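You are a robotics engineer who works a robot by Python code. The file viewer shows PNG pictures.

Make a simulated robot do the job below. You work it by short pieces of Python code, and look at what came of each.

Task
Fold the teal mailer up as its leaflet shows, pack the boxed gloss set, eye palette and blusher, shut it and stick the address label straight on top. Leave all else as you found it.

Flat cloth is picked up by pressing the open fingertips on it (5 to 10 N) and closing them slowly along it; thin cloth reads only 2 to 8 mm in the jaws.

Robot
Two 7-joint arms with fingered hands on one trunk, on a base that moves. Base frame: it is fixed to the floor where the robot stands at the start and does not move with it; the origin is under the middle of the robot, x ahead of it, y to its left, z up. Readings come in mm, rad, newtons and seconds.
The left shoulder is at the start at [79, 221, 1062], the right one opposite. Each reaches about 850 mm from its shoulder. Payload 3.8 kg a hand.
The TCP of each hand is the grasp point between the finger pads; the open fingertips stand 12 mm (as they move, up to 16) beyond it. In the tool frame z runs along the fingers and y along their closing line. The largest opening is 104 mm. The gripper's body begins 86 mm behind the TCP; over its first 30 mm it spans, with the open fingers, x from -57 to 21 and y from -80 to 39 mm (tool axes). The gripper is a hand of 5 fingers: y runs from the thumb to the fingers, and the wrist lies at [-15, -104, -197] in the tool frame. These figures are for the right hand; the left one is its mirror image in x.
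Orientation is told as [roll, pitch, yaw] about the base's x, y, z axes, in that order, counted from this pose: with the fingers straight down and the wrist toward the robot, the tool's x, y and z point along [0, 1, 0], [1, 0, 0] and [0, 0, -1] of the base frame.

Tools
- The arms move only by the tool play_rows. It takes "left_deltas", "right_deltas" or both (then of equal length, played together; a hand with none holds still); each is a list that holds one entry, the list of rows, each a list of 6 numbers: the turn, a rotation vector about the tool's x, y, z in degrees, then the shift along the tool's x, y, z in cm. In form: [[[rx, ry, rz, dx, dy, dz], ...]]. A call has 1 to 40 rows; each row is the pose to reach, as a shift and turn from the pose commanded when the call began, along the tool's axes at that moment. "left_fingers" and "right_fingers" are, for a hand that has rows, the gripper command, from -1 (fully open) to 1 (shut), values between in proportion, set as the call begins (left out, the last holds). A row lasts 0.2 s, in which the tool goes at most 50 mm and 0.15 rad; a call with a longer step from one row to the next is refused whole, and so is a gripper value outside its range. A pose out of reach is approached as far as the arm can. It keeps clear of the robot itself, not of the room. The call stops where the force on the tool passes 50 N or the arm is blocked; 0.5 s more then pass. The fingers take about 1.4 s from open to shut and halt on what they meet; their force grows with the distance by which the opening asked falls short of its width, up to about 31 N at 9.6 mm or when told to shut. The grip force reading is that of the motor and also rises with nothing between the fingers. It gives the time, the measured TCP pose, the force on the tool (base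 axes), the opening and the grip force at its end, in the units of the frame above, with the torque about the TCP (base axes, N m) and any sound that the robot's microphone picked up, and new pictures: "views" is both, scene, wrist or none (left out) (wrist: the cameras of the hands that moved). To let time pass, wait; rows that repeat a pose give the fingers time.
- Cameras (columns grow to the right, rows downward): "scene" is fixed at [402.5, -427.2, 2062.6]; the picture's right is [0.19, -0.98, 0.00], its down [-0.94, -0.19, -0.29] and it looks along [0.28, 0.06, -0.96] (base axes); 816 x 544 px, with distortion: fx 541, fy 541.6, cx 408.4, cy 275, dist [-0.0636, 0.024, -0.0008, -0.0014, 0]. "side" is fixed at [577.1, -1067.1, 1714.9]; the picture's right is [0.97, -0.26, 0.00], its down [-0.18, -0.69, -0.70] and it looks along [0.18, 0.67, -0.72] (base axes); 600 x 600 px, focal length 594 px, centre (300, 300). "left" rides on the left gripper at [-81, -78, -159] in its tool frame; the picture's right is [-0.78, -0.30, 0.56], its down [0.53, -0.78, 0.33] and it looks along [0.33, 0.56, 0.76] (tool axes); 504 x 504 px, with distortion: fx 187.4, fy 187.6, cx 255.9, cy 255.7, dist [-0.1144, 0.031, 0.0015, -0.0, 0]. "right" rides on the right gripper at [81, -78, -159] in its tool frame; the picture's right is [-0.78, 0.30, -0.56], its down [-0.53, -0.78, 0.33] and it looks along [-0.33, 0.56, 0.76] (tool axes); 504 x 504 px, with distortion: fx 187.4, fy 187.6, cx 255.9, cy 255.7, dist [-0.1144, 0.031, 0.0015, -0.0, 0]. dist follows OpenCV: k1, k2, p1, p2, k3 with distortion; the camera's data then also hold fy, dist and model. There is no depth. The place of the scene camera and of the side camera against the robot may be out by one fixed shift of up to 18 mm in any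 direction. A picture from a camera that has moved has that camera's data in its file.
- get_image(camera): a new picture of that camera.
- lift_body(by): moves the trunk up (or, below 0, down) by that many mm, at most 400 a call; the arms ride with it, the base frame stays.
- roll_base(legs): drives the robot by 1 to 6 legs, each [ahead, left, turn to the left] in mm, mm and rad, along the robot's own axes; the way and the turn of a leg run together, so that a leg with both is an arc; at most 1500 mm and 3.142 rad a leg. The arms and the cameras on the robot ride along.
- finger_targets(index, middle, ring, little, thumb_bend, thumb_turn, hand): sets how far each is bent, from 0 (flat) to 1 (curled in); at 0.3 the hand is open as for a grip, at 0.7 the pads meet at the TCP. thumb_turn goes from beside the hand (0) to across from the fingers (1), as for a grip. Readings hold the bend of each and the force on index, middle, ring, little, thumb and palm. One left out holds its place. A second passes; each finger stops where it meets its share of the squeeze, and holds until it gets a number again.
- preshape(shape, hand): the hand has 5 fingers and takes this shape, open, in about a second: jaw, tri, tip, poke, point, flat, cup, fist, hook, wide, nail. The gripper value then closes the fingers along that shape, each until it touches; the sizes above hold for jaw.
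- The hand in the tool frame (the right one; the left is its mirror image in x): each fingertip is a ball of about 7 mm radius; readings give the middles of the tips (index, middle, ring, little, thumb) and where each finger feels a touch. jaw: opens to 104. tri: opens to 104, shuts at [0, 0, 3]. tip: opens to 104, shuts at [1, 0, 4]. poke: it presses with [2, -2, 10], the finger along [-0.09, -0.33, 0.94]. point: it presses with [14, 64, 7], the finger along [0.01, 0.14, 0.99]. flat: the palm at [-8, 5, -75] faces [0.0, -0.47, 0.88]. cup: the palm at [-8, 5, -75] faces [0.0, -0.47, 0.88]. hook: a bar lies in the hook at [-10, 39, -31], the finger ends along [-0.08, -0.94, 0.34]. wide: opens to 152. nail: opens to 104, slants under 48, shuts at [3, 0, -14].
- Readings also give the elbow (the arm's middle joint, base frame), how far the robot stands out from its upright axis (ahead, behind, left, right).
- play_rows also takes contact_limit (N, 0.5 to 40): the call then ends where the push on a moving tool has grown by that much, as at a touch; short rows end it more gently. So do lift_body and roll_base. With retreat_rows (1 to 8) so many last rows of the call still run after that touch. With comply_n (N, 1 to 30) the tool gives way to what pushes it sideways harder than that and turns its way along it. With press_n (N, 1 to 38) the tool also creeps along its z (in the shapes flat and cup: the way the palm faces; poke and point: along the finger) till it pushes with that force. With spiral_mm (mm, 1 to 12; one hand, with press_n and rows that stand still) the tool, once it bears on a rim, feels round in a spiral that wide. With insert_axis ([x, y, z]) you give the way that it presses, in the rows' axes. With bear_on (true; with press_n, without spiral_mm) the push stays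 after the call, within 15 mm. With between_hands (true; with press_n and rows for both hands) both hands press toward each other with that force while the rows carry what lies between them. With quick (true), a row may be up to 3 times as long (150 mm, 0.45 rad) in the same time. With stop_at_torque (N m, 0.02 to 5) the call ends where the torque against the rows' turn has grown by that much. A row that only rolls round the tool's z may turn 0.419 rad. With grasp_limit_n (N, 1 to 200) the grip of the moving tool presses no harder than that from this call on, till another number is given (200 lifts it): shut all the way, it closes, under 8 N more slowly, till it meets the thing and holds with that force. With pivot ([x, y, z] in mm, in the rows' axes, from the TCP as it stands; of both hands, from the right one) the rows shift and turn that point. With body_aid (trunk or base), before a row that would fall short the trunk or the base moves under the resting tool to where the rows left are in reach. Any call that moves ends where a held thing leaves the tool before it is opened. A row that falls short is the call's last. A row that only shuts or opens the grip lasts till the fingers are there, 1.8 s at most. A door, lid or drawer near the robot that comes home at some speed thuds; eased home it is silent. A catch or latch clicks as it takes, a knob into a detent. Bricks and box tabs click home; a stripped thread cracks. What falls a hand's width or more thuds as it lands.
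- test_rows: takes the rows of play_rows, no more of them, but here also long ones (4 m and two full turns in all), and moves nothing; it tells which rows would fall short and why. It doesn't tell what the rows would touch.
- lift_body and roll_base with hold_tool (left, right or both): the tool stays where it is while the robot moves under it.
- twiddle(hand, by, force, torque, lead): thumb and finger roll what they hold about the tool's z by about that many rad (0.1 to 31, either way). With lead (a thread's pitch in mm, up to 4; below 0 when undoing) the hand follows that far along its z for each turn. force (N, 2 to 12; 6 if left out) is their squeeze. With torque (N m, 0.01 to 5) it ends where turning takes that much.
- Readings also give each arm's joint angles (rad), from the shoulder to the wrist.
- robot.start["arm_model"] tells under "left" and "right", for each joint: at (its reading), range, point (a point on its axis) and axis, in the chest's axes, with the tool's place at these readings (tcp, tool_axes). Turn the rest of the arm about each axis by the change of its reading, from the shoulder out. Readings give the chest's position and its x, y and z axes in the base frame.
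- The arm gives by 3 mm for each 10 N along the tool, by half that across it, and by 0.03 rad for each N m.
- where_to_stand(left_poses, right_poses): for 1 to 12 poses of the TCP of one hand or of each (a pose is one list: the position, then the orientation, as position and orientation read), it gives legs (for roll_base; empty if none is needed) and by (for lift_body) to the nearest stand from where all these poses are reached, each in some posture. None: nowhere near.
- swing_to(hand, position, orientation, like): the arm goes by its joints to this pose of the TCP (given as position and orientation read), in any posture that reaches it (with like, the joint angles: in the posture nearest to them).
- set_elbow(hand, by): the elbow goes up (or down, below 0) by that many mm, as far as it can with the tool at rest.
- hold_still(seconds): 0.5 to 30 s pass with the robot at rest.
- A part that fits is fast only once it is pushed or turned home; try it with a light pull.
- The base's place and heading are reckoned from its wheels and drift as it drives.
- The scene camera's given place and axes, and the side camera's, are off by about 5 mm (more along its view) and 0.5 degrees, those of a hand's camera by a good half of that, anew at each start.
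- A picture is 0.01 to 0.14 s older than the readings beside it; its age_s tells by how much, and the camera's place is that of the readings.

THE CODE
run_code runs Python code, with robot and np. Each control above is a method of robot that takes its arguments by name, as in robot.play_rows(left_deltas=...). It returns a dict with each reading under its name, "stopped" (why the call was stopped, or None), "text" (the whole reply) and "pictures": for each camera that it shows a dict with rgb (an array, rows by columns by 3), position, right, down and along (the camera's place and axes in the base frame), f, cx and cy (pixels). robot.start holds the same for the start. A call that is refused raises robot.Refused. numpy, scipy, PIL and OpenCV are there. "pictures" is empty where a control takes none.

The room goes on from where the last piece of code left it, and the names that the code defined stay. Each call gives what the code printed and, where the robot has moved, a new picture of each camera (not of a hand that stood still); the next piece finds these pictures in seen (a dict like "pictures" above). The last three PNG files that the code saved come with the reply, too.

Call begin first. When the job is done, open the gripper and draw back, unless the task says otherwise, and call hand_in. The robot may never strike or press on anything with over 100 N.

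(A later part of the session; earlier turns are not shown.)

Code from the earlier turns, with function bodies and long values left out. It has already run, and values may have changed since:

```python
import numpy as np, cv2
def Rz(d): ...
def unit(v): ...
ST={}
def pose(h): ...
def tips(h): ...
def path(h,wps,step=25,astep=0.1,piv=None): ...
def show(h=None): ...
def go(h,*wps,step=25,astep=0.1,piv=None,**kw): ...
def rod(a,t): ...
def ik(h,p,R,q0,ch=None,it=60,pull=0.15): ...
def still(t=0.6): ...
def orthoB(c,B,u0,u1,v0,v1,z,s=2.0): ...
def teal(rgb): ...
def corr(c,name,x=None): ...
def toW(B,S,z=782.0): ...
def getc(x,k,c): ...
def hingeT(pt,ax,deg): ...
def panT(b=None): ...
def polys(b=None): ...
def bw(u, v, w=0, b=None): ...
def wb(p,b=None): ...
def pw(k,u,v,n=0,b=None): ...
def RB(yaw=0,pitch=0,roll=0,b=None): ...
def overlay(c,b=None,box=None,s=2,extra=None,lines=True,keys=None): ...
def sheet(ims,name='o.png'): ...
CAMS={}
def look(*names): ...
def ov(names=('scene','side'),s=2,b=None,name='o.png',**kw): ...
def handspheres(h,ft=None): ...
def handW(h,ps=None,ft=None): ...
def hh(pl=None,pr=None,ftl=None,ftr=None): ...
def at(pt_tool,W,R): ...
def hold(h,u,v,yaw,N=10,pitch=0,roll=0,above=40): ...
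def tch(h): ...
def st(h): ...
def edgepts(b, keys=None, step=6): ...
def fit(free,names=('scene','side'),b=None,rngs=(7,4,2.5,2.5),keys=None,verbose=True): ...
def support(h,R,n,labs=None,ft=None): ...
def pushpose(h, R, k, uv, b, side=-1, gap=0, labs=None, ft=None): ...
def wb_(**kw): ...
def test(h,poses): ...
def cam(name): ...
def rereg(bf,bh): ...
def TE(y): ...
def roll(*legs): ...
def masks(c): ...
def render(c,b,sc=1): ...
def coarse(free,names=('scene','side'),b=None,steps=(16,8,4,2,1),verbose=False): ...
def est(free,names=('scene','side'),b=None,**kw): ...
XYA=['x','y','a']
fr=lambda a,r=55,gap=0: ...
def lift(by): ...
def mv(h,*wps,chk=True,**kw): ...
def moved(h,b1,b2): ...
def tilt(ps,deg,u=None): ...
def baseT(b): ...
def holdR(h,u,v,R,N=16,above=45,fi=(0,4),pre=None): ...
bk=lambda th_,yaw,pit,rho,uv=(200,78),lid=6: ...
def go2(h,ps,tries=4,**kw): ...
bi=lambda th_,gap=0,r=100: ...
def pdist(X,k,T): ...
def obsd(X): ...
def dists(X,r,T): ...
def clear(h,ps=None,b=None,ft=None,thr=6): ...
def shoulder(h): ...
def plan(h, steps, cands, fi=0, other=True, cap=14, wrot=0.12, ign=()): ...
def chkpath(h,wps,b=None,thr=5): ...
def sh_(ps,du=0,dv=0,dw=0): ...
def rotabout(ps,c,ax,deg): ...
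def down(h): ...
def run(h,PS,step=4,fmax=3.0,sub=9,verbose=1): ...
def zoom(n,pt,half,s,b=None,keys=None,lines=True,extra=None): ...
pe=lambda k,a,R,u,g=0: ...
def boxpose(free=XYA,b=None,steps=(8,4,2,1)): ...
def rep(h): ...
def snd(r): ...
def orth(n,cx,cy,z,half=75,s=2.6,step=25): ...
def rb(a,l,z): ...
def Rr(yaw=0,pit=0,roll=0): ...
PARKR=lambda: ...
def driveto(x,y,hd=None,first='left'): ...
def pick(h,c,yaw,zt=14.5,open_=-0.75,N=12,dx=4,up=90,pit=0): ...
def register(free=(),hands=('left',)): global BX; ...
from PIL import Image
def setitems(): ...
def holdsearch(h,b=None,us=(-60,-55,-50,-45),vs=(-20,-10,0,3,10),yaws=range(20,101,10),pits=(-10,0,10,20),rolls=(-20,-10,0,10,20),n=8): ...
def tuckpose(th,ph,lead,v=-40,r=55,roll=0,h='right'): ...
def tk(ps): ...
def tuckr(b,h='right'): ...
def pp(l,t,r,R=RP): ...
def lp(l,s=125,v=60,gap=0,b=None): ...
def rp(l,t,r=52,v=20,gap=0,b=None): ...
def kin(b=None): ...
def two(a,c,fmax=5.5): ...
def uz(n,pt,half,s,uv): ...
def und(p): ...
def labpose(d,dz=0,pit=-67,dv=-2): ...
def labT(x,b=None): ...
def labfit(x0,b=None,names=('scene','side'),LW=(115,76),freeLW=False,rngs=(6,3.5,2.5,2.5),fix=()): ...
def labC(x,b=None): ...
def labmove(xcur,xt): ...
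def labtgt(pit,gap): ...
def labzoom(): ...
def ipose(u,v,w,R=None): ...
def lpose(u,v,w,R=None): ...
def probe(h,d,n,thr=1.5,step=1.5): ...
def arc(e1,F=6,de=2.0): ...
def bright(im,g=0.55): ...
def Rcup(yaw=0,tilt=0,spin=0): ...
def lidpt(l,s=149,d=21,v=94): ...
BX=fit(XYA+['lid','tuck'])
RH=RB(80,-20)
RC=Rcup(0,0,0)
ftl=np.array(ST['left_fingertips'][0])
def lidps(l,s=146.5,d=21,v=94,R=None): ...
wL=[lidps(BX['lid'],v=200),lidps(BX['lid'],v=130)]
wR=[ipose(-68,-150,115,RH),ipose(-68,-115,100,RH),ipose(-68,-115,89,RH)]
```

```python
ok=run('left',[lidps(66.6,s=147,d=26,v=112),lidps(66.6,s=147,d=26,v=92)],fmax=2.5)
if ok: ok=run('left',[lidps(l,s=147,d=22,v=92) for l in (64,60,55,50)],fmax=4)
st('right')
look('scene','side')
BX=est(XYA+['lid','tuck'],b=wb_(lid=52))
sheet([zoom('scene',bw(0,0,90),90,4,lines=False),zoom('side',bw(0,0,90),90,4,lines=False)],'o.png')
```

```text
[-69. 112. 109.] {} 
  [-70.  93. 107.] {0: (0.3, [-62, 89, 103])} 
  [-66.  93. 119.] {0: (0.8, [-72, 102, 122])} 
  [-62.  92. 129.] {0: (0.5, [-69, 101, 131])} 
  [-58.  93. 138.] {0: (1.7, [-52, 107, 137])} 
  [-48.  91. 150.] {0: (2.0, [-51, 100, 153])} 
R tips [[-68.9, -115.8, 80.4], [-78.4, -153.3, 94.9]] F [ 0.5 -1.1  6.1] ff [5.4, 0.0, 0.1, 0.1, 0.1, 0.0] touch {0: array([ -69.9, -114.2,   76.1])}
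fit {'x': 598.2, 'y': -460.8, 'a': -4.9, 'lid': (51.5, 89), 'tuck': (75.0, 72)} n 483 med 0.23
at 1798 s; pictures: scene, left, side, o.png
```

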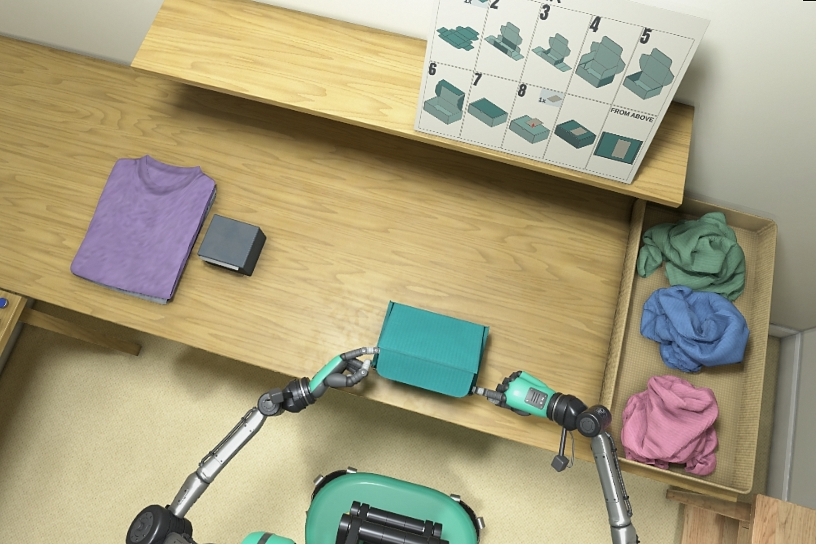

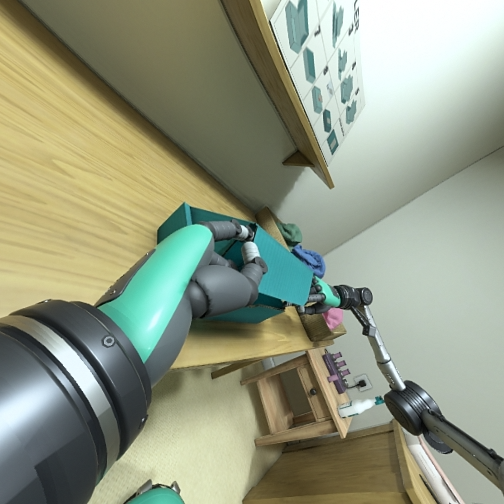

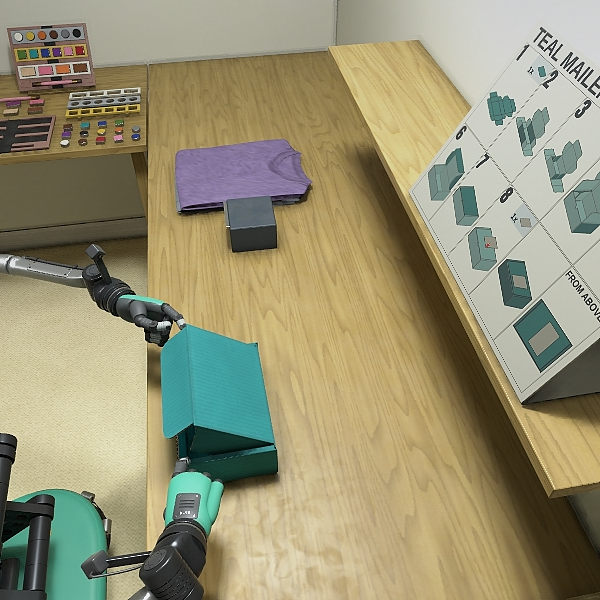

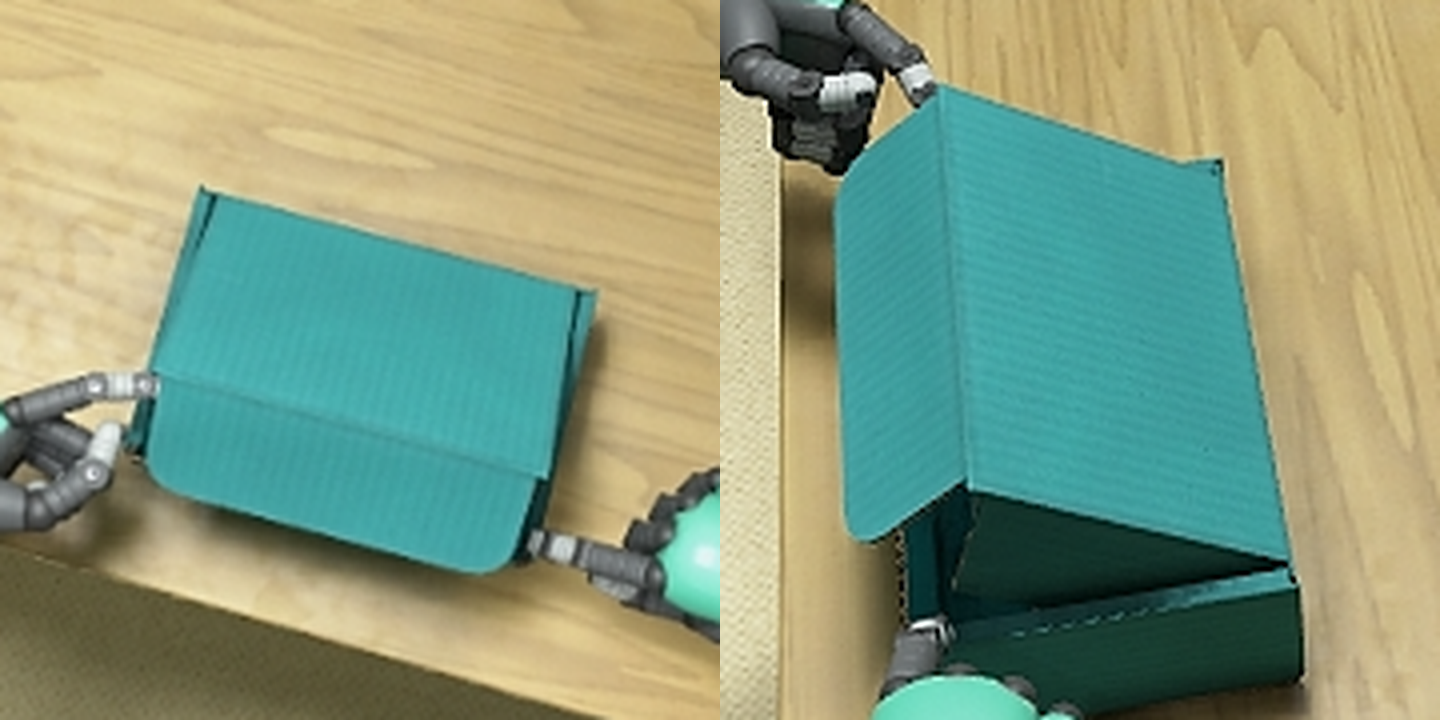

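```python
ok=run('left',[lidps(l,s=145.5,d=22,v=92) for l in (42,34,26,18,10)],fmax=4)
st('right')
look('scene','side')
BX=est(XYA+['lid','tuck','wingL','wingR'],b=wb_(lid=12))
sheet([zoom('scene',bw(0,0,110),100,3.6,lines=False),zoom('side',bw(0,0,110),100,3.6,lines=False)],'o.png')
```

```text
[-41.  92. 167.] {0: (1.3, [-44, 101, 171])} 
  [-26.  92. 182.] {0: (2.6, [-28, 99, 186])} 
  [ -9.  92. 196.] {0: (3.6, [-12, 97, 202])} 
  [ -2.  93. 197.] {0: (4.1, [-4, 98, 203])} ('F', array([ 0.3,  0.6, -1.3]))
HALT
R tips [[-68.3, -116.0, 82.1], [-78.6, -153.0, 95.9]] F [-0.2  0.8  5.6] ff [4.9, 0.0, 0.0, 0.0, 0.1, 0.0] touch {0: array([ -68.7, -114.4,   77.1])}
fit {'x': 599.2, 'y': -461.9, 'a': -5.5, 'lid': (26.2, 94), 'tuck': (68.8, 18), 'wingL': (87.5, 24), 'wingR': (95.0, 0)} n 486 med 0.25
at 1808 s; pictures: scene, right, left, side, o.png
```

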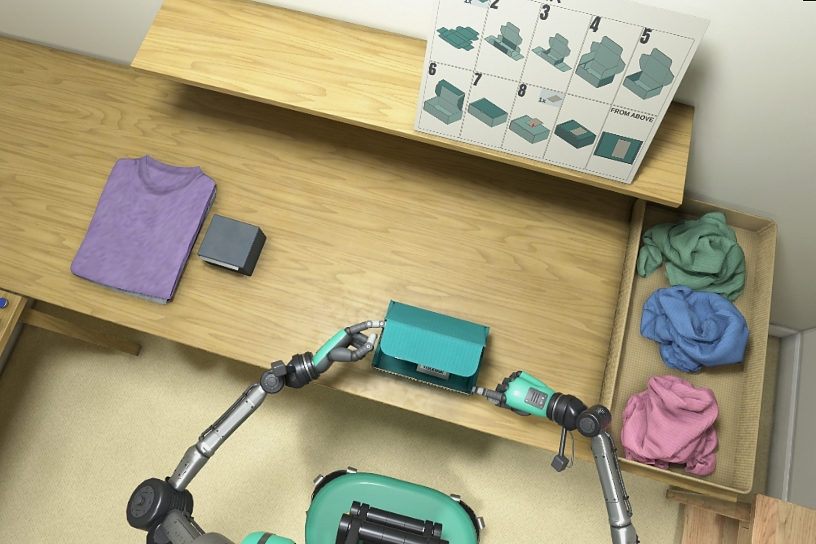

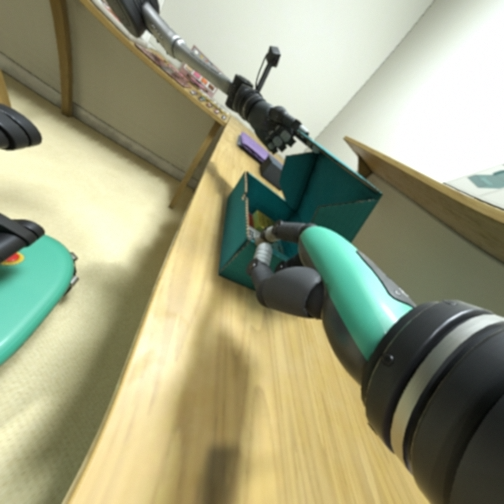

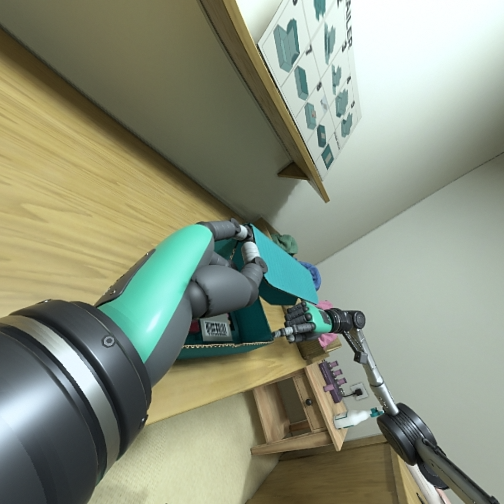

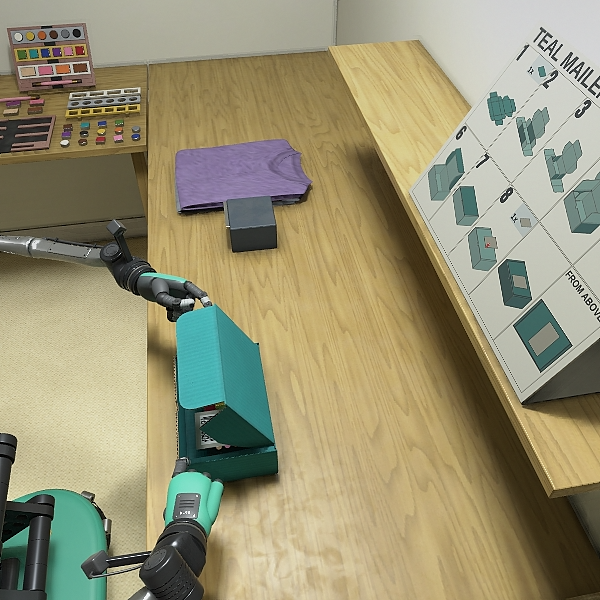

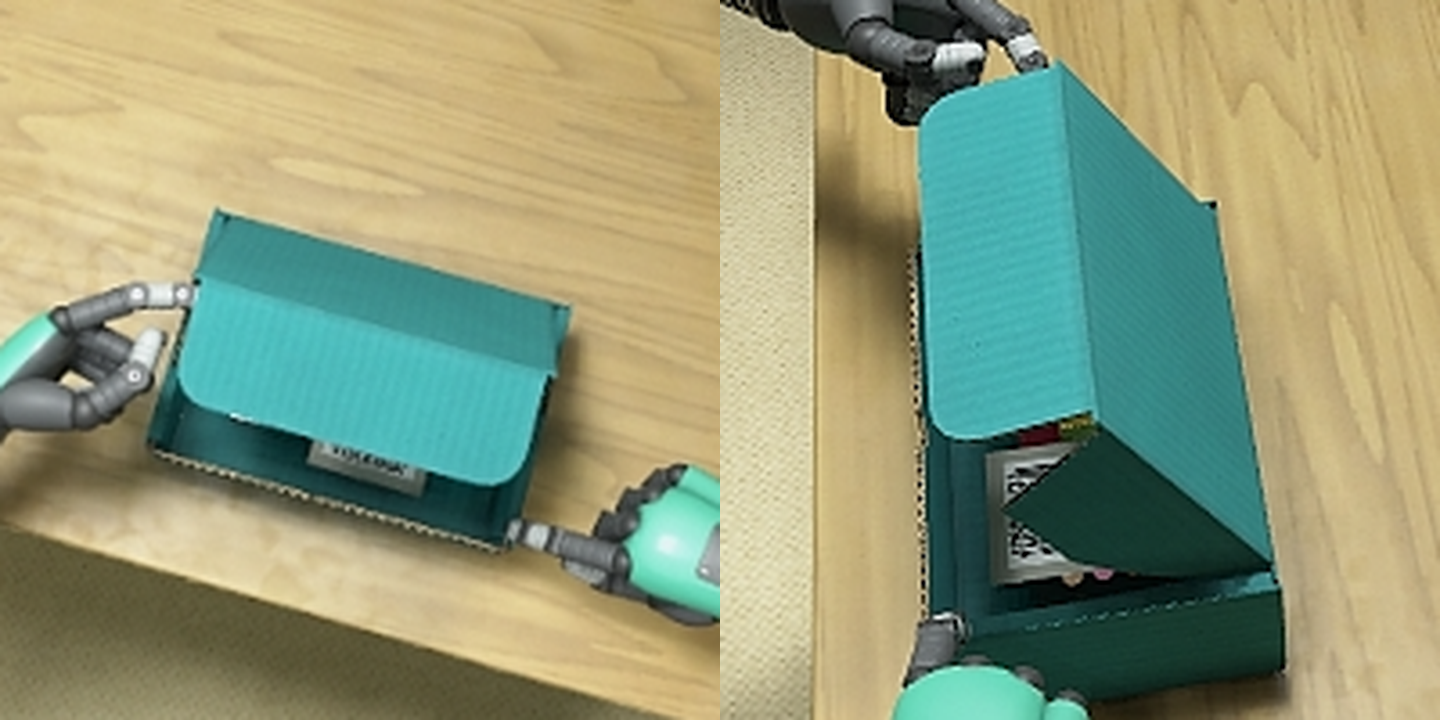

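```python
probe('right',(0,0,-1),4,thr=8,step=1.0)
for l in (14,4,-6):
    ok=run('left',[lidps(l,s=144,d=22,v=91)],fmax=6.5)
    look('scene','side')
    BX=est(XYA+['lid','tuck','wingL'],b=wb_(lid=l+4))
    if not ok or BX['a']<-8: break
st('right')
sheet([zoom('scene',bw(0,0,110),100,3.6,lines=False),zoom('side',bw(0,0,110),100,3.6,lines=False)],'o.png')
```

```text
R tips [[-68.4, -114.7, 80.9], [-77.3, -153.4, 94.5]] F [-0.4 -1.4  9.7] ff [9.7, 0.0, 0.1, 0.0, 0.0, 0.1] touch {0: array([ -67.3, -113.8,   77.7])}
  [ 19.  88. 208.] {0: (2.5, [17, 93, 213])} 
fit {'x': 602.9, 'y': -464.4, 'a': -7.4, 'lid': (20.1, 95), 'tuck': (68.1, 17), 'wingL': (90.7, 27)} n 499 med 0.26
  [ 44.  89. 216.] {0: (3.5, [43, 93, 223])} 
fit {'x': 605.7, 'y': -466.0, 'a': -8.8, 'lid': (10.0, 91), 'tuck': (66.7, 58), 'wingL': (106.7, 21)} n 535 med 0.21
R tips [[-67.0, -115.3, 79.8], [-74.0, -153.6, 93.6]] F [-0.6 -1.1  8.6] ff [8.6, 0.1, 0.1, 0.0, 0.0, 0.1] touch {0: array([ -67.5, -112.7,   77.2])}
at 1816 s; pictures: scene, left, side, o.png
```

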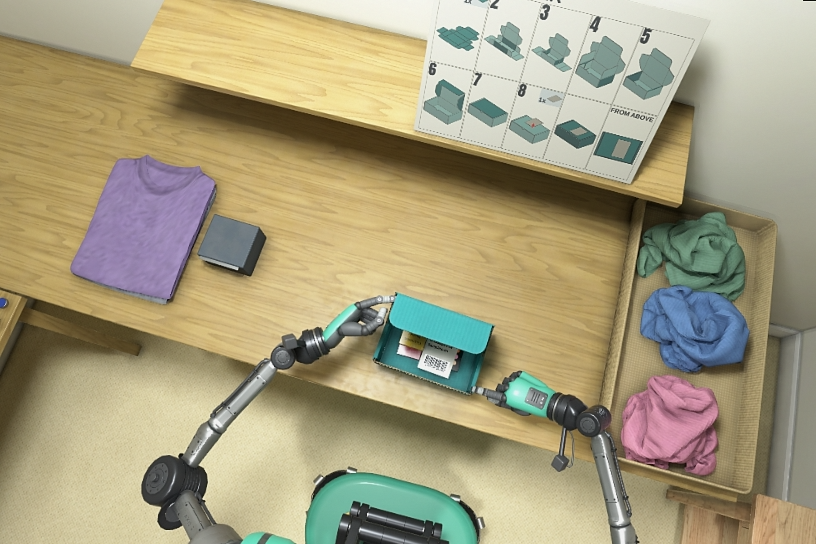

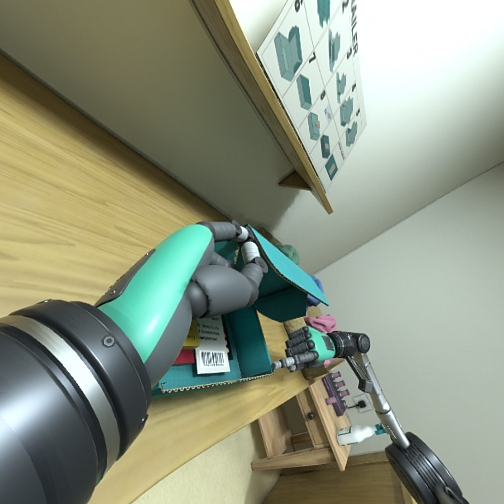

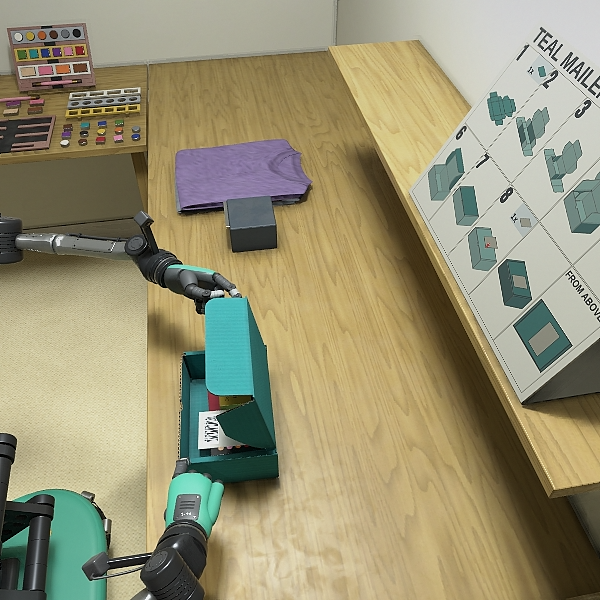

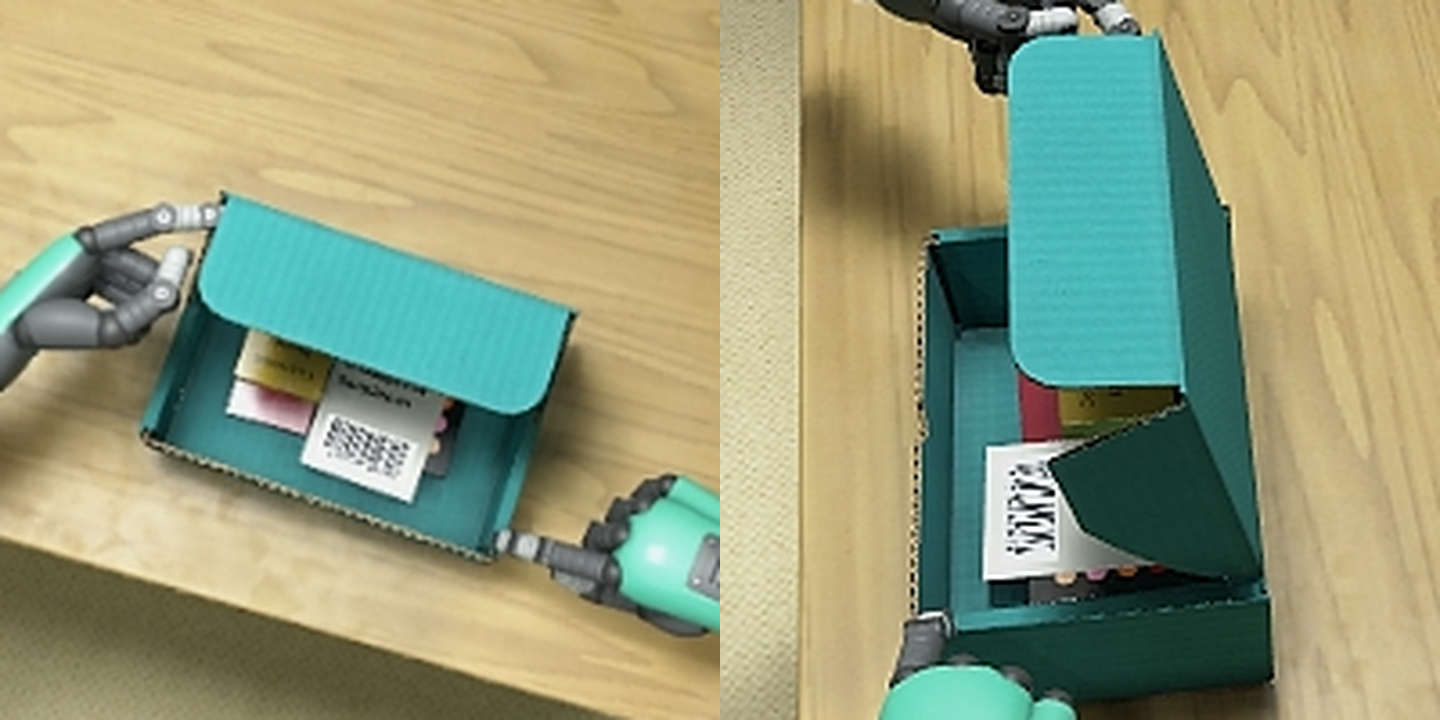

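```python
look('left','right'); st('left')
sheet([bright(zoom('right',bw(30,60,170),60,7,lines=True,keys=['lid','wingL','tuck','wingR'])),bright(zoom('left',bw(20,40,150),80,5.2,lines=False))],'a.png')
print(wb(tips('left')[0]), clear('left'))
```

```text
L tips [[38.2, 91.4, 216.2], [4.4, 116.0, 221.5]] F [-1.3  0.1 -2.1] ff [3.5, 0.0, 0.1, 0.0, 0.0, 0.0] touch {0: array([ 37.4,  95. , 222.7])}
[ 38.2  91.4 216.2] {'lid:t0': 2, 'lid:f0': 4, 'tuck:t0': 1, 'tuck:f0': 2, 'wingL:t0': 3, 'wingL:f0': -4}
at 1816 s; pictures: a.png
```

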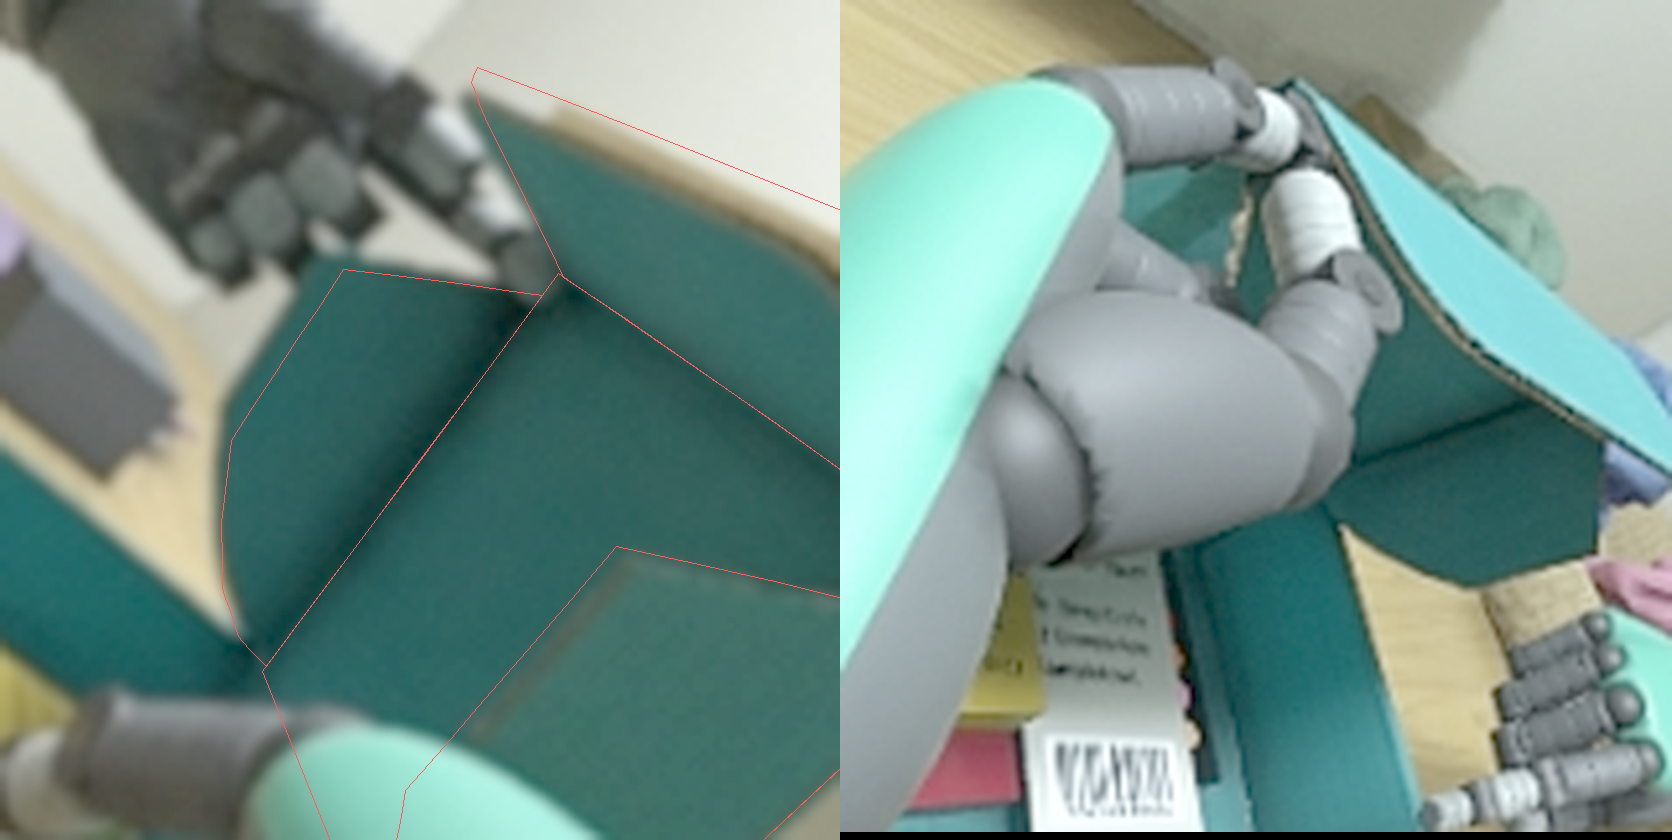

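```python
BX['wingL']=91
def arcstep(dl,tgtF=2.0):
    T=panT(BX)['lid']; H=T[:3,:3]@np.array([152.8,0,0])+T[:3,3]; ax=Rz(BX['a'])@np.array([0,1.,0])
    p,R=pose('left'); t=p+R@ftl; r=t-H; r-=ax*(r@ax); e=unit(r)
    Fr=np.array(ST['left_wrist_force'])@e
    dr=np.clip((Fr-tgtF)*0.6,-1.5,1.5)
    t2=H+rod(ax,np.radians(dl))@(t+e*dr-H)
    go2('left',(p+t2-t,R),step=4)
    return Fr,np.linalg.norm(r)
for i in range(3): print(np.round(arcstep(0),1),ST['left_finger forces'][0])
for i in range(5):
    print(np.round(arcstep(3),1),ST['left_finger forces'][0],np.round(wb(tips('left')[0])))
    if max(ST['left_finger forces'])>7: break
look('scene','side')
BX=est(XYA+['lid','tuck'],b=wb_(lid=-3))
st('left');st('right')
sheet([zoom('scene',bw(20,0,110),100,3.6,lines=False),zoom('side',bw(20,0,110),100,3.6,lines=False)],'o.png')
```

```text
[ -1.7 147.3] 3.4
[ -1.2 147.3] 2.9
[  1.3 144.4] 3.1
[  2.4 144.5] 3.6 [ 46.  91. 217.]
[  2.7 144.7] 3.4 [ 51.  92. 219.]
[  3.4 145.1] 2.8 [ 60.  91. 220.]
[  1.7 146.3] 3.6 [ 68.  91. 220.]
[  2.3 145. ] 2.1 [ 74.  92. 219.]
fit {'x': 608.5, 'y': -466.4, 'a': -9.7, 'lid': (-5.0, 105), 'tuck': (69.5, 88)} n 594 med 0.39
L tips [[70.1, 92.6, 219.4], [36.5, 116.7, 224.0]] F [-1.1 -0.5  2.4] ff [2.1, 0.0, 0.0, 0.1, 0.0, 0.0] touch {0: array([ 69.1, 108.8, 212.7])}
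R tips [[-70.2, -116.9, 80.1], [-76.0, -156.1, 93.6]] F [ 0.3 -1.8  8.4] ff [8.0, 0.0, 0.0, 0.1, 0.0, 0.0] touch {0: array([ -70. , -115.4,   76.5])}
at 1822 s; pictures: scene, left, side, o.png
```

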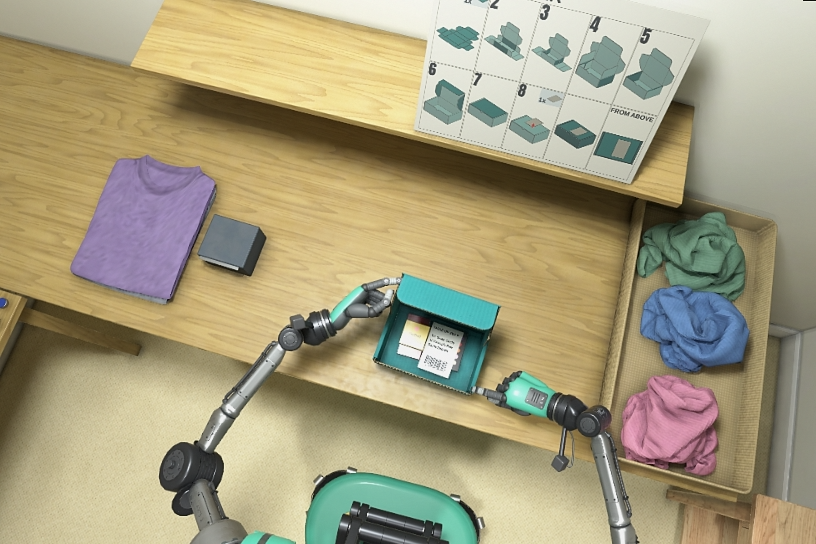

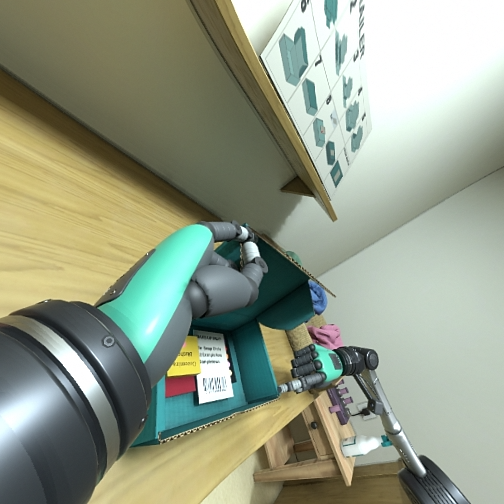

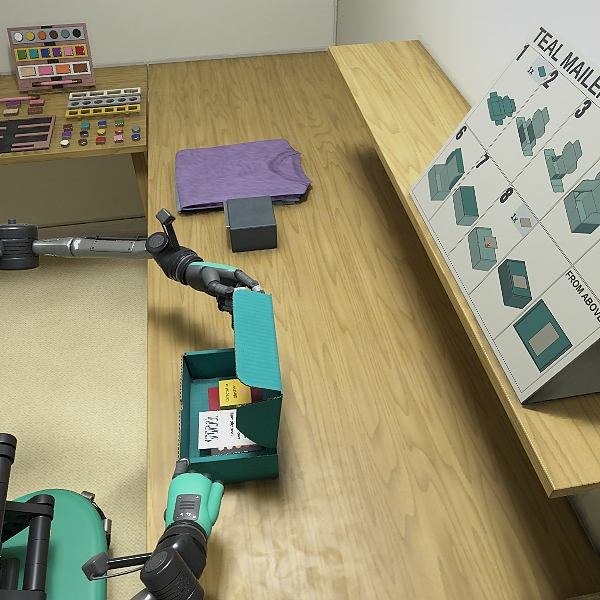

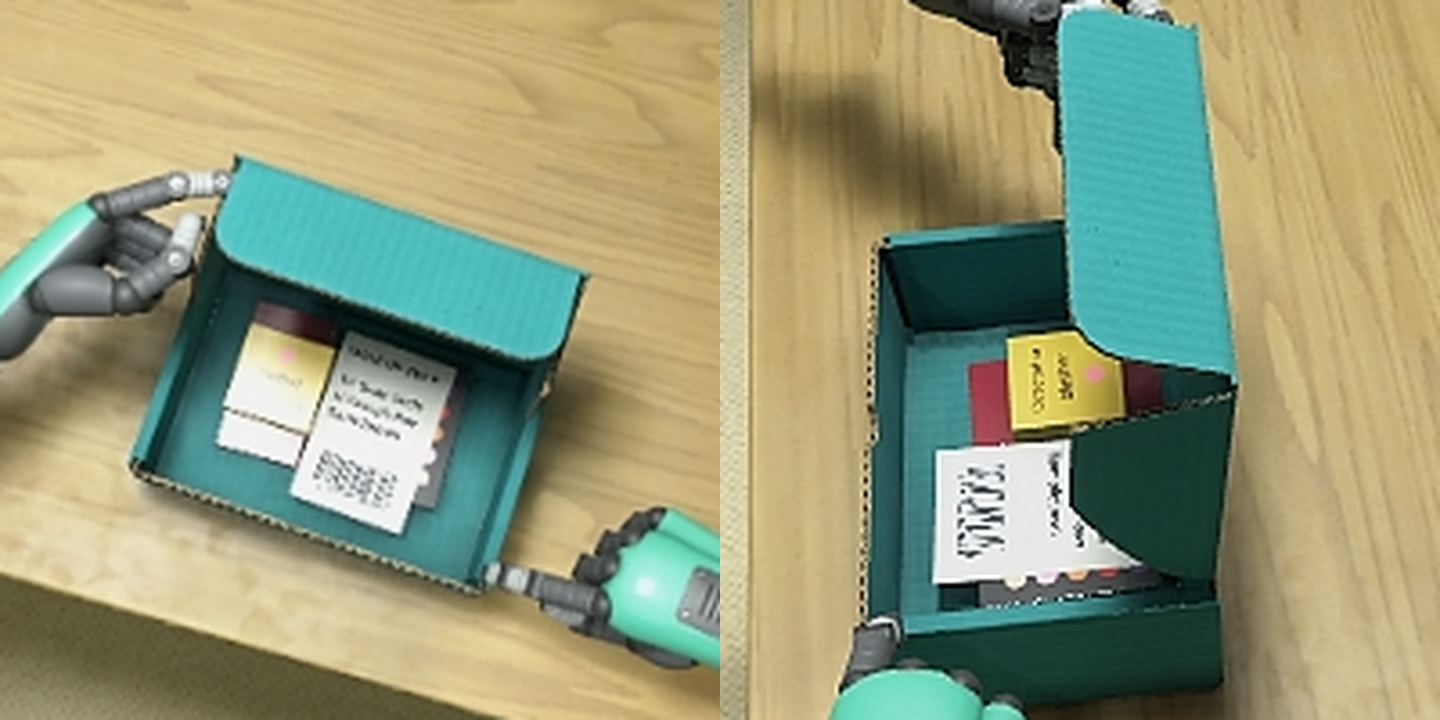

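```python
for k in range(3):
    for i in range(5):
        r_=arcstep(3,2.5)
        if max(ST['left_finger forces'])>7: break
    print(np.round(r_,1),ST['left_finger forces'],np.round(wb(tips('left')[0])),np.round(np.degrees(ST['left_joint angles'])))
    look('scene','side')
    BX=est(XYA+['lid','tuck'],b=wb_(lid=BX['lid']-14))
    if max(ST['left_finger forces'])>7 or BX['a']<-13: break
st('left');st('right')
sheet([zoom('scene',bw(40,0,110),100,3.6,lines=False),zoom('side',bw(40,0,110),100,3.6,lines=False)],'o.png')
```

```text
[  3.  144.6] [6.9, 0.0, 0.1, 0.0, 0.0, 0.1] [110.  92. 216.] [ 50.  41. -35.  85. 127. -33.  17.]
fit {'x': 608.7, 'y': -466.2, 'a': -9.6, 'lid': (-20.2, 106), 'tuck': (66.0, 80)} n 606 med 0.37
[  1.8 143.6] [5.7, 0.1, 0.0, 0.0, 0.0, 0.1] [143.  92. 203.] [ 54.  34. -35.  73. 127. -38.  12.]
fit {'x': 608.7, 'y': -466.4, 'a': -9.5, 'lid': (-35.0, 116), 'tuck': (68.6, 87)} n 625 med 0.39
[  3.  144.4] [7.5, 0.0, 0.1, 0.0, 0.0, 0.0] [168.  91. 185.] [ 58.  28. -34.  62. 127. -42.   6.]
fit {'x': 609.2, 'y': -466.5, 'a': -9.7, 'lid': (-46.3, 81), 'tuck': (120.7, 35)} n 527 med 0.32
L tips [[167.4, 92.1, 185.0], [132.5, 116.2, 190.1]] F [-0.6  1.6  2.2] ff [7.5, 0.0, 0.1, 0.0, 0.0, 0.0] touch {0: array([158.2, 107.2, 180.2])}
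R tips [[-70.5, -117.8, 80.8], [-76.4, -155.9, 93.6]] F [-0.4 -1.5  8.6] ff [8.3, 0.0, 0.0, 0.1, 0.0, 0.0] touch {0: array([ -71.9, -113.8,   76.5])}
at 1834 s; pictures: scene, right, left, side, o.png
```

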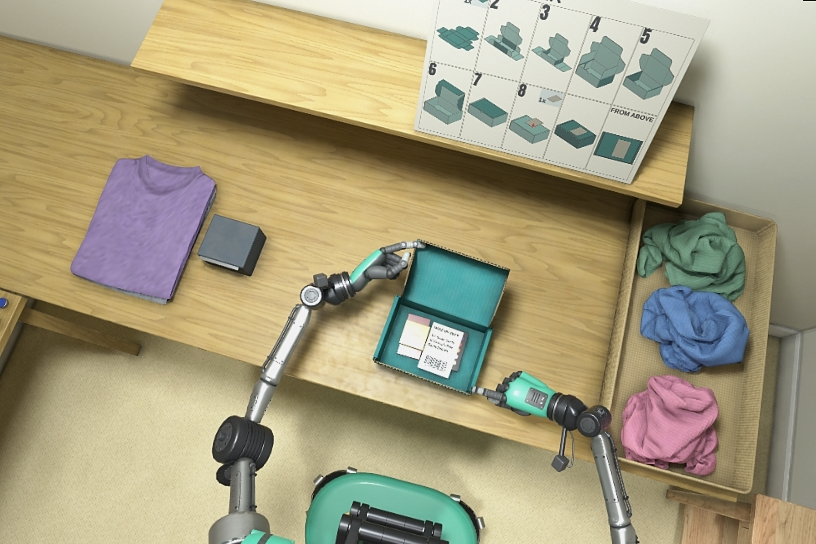

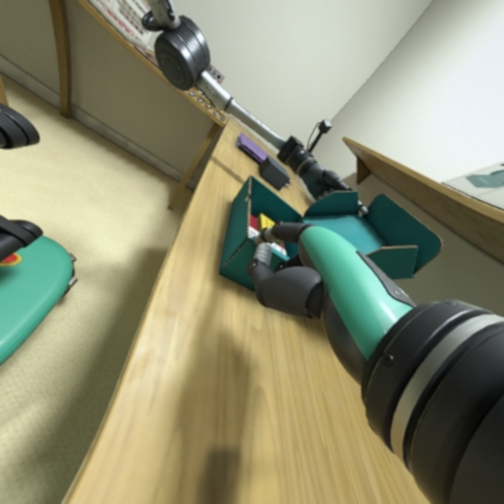

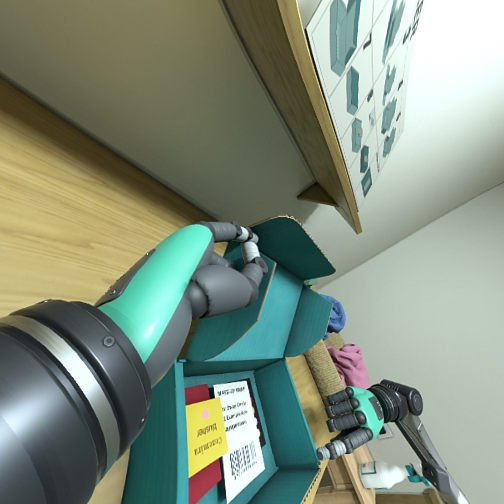

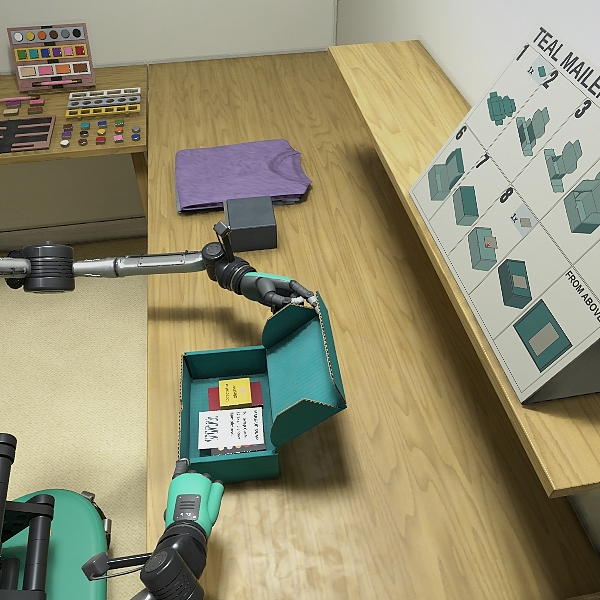

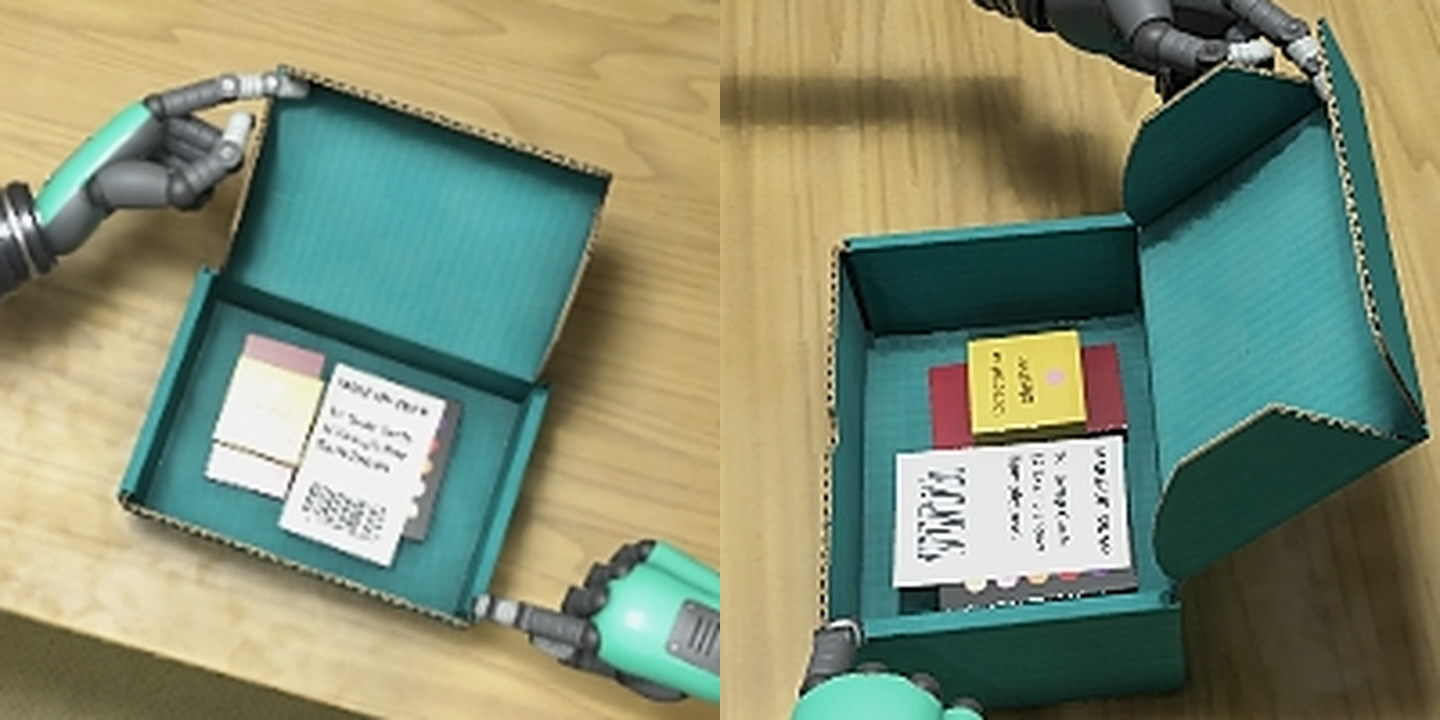

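```python
BX['tuck']=68
for i in range(14):
    r_=arcstep(-3,0.0)
    F=np.array(ST['left_wrist_force'])
    print(np.round(r_,1),ST['left_finger forces'][0],np.round(wb(tips('left')[0])),np.round(F,1))
    if i>6 and ST['left_finger forces'][0]<0.6: break
look('scene','side')
BX=est(XYA+['lid','tuck'],b=wb_(lid=-18,tuck=72))
sheet([zoom('scene',bw(40,0,110),100,3.6,lines=False),zoom('side',bw(40,0,110),100,3.6,lines=False)],'o.png')
```

```text
[  1.3 144.1] 1.6 [162.  92. 190.] [ 0.2 -0.1  0.8]
[  0.8 144.2] 1.8 [156.  92. 196.] [-0.3  0.1 -0.1]
[ -0.3 144.7] 1.2 [151.  93. 199.] [-0.8 -0.1 -0.2]
[ -0.6 143.8] 1.2 [145.  94. 203.] [ 0.5 -0.1 -0.1]
[  0.1 144.2] 2.1 [138.  92. 206.] [0.3 0.1 0.2]
[  0.3 144.3] 0.6 [132.  92. 208.] [ 0.6 -0.1  1.3]
[  1.4 144.2] 0.5 [123.  94. 212.] [ 0.1 -0.4 -0.5]
[ -0.4 144.7] 1.0 [114.  92. 215.] [-0.3  0.5  0.1]
[ -0.  144.9] 0.7 [109.  92. 218.] [0.4 0.2 0.8]
[  0.9 146.4] 1.0 [101.  91. 217.] [0.2 0.1 1. ]
[  1.  144.1] 0.0 [ 95.  92. 220.] [ 0.  -0.2  0.1]
fit {'x': 609.4, 'y': -466.6, 'a': -10.0, 'lid': (-18.2, 106), 'tuck': (68.0, 85)} n 604 med 0.36
at 1844 s; pictures: scene, right, left, side, o.png
```

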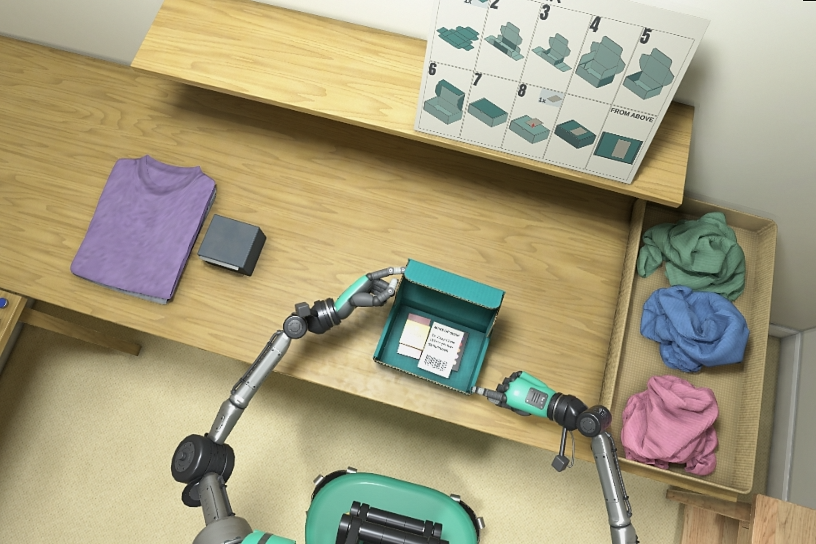

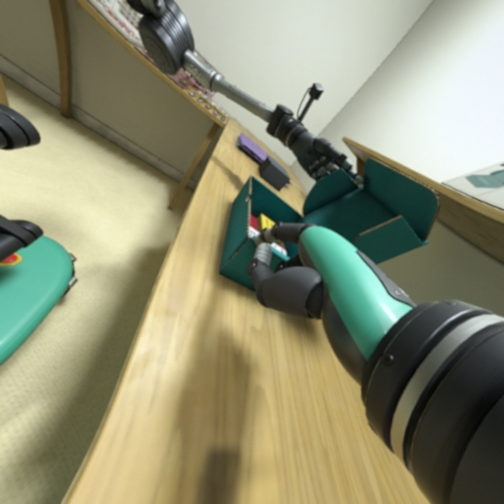

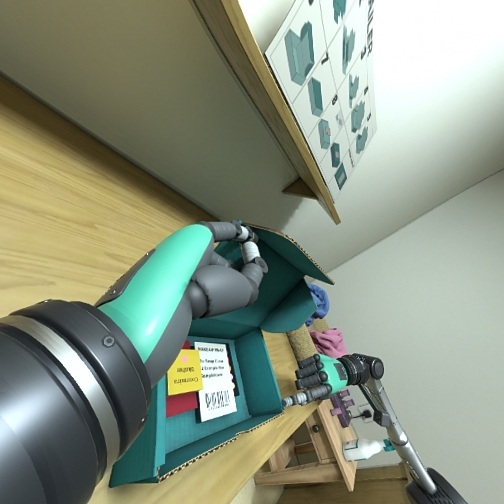

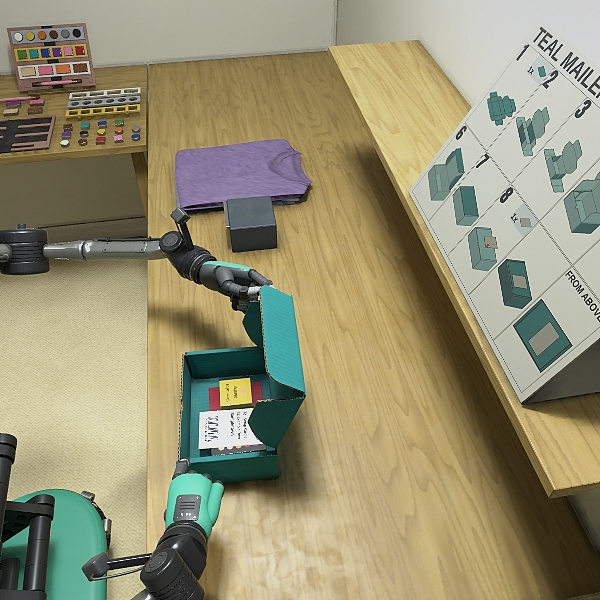

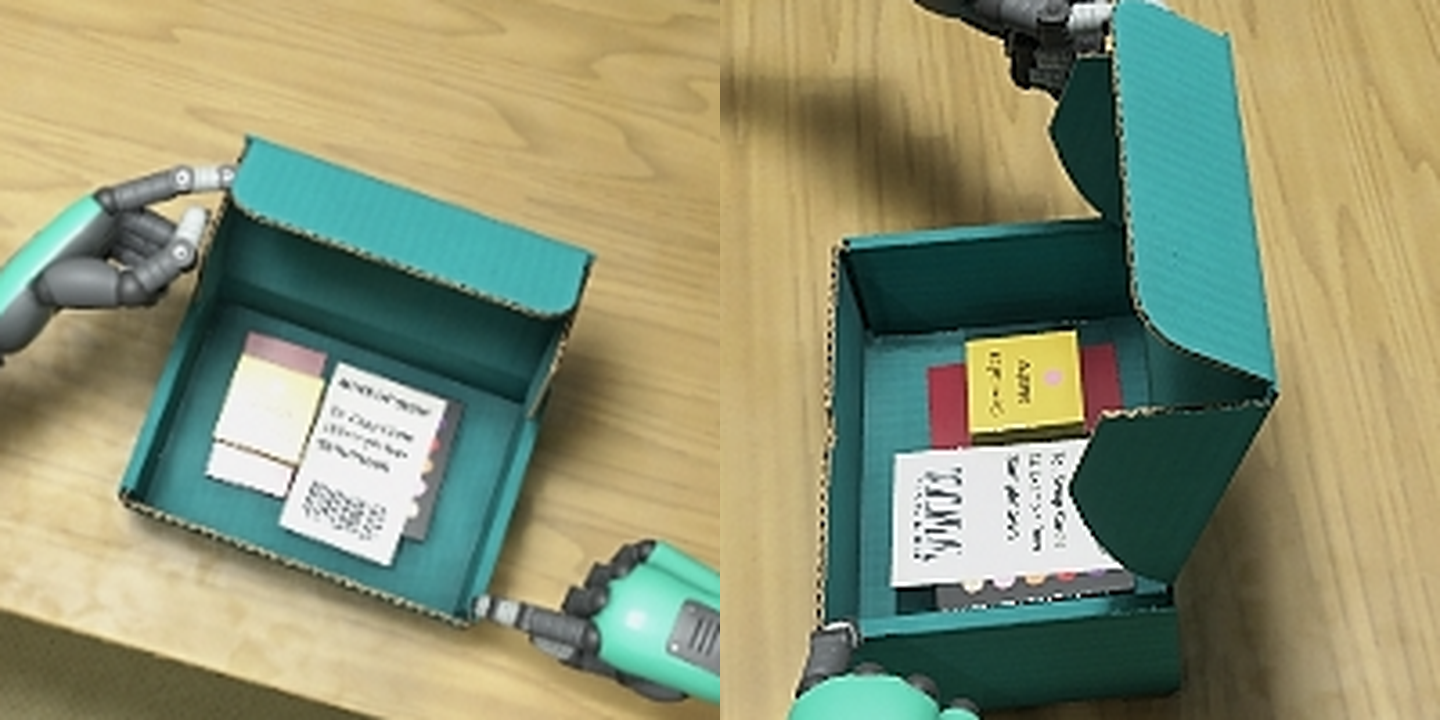

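```python
go2('left',sh_(pose('left'),-3,25,0),step=5)
mv('left',sh_(pose('left'),-15,40,0))
go2('right',sh_(pose('right'),0,0,8),step=3); mv('right',sh_(pose('right'),0,-30,25))
look('scene','side','left','right')
BX=est(XYA+['lid','tuck','wingL','wingR'])
sheet([zoom('scene',bw(0,0,20),50,9,lines=False),zoom('side',bw(0,0,20),50,9,lines=False)],'o.png')
sheet([zoom('left',bw(0,-10,20),60,9,lines=False)],'a.png')
show()
```

```text
fit {'x': 609.2, 'y': -466.7, 'a': -9.8, 'lid': (-18.3, 106), 'tuck': (68.6, 93), 'wingL': (91.8, 30), 'wingR': (93.3, 33)} n 635 med 0.39
L p [ 647.6 -319.4  985.7] o [-89.7  -0.5  -5.2] F [ 0.2 -0.2  0.1] open 0.4 ff [0.0, 0.0, 0.2, 0.0, 0.0, 0.0] q [ 44  49 -27  88 134 -40  14]
R p [ 512.3 -659.5  867.5] o [  0.1 -20.2  75.3] F [ 0.3 -0.6  0.3] open 0.1 ff [0.0, 0.0, 0.0, 0.0, 0.1, 0.1] q [ 44  59 -31 100 113 -67 -60]
at 1849 s; pictures: scene, right, left, side, o.png, a.png
```

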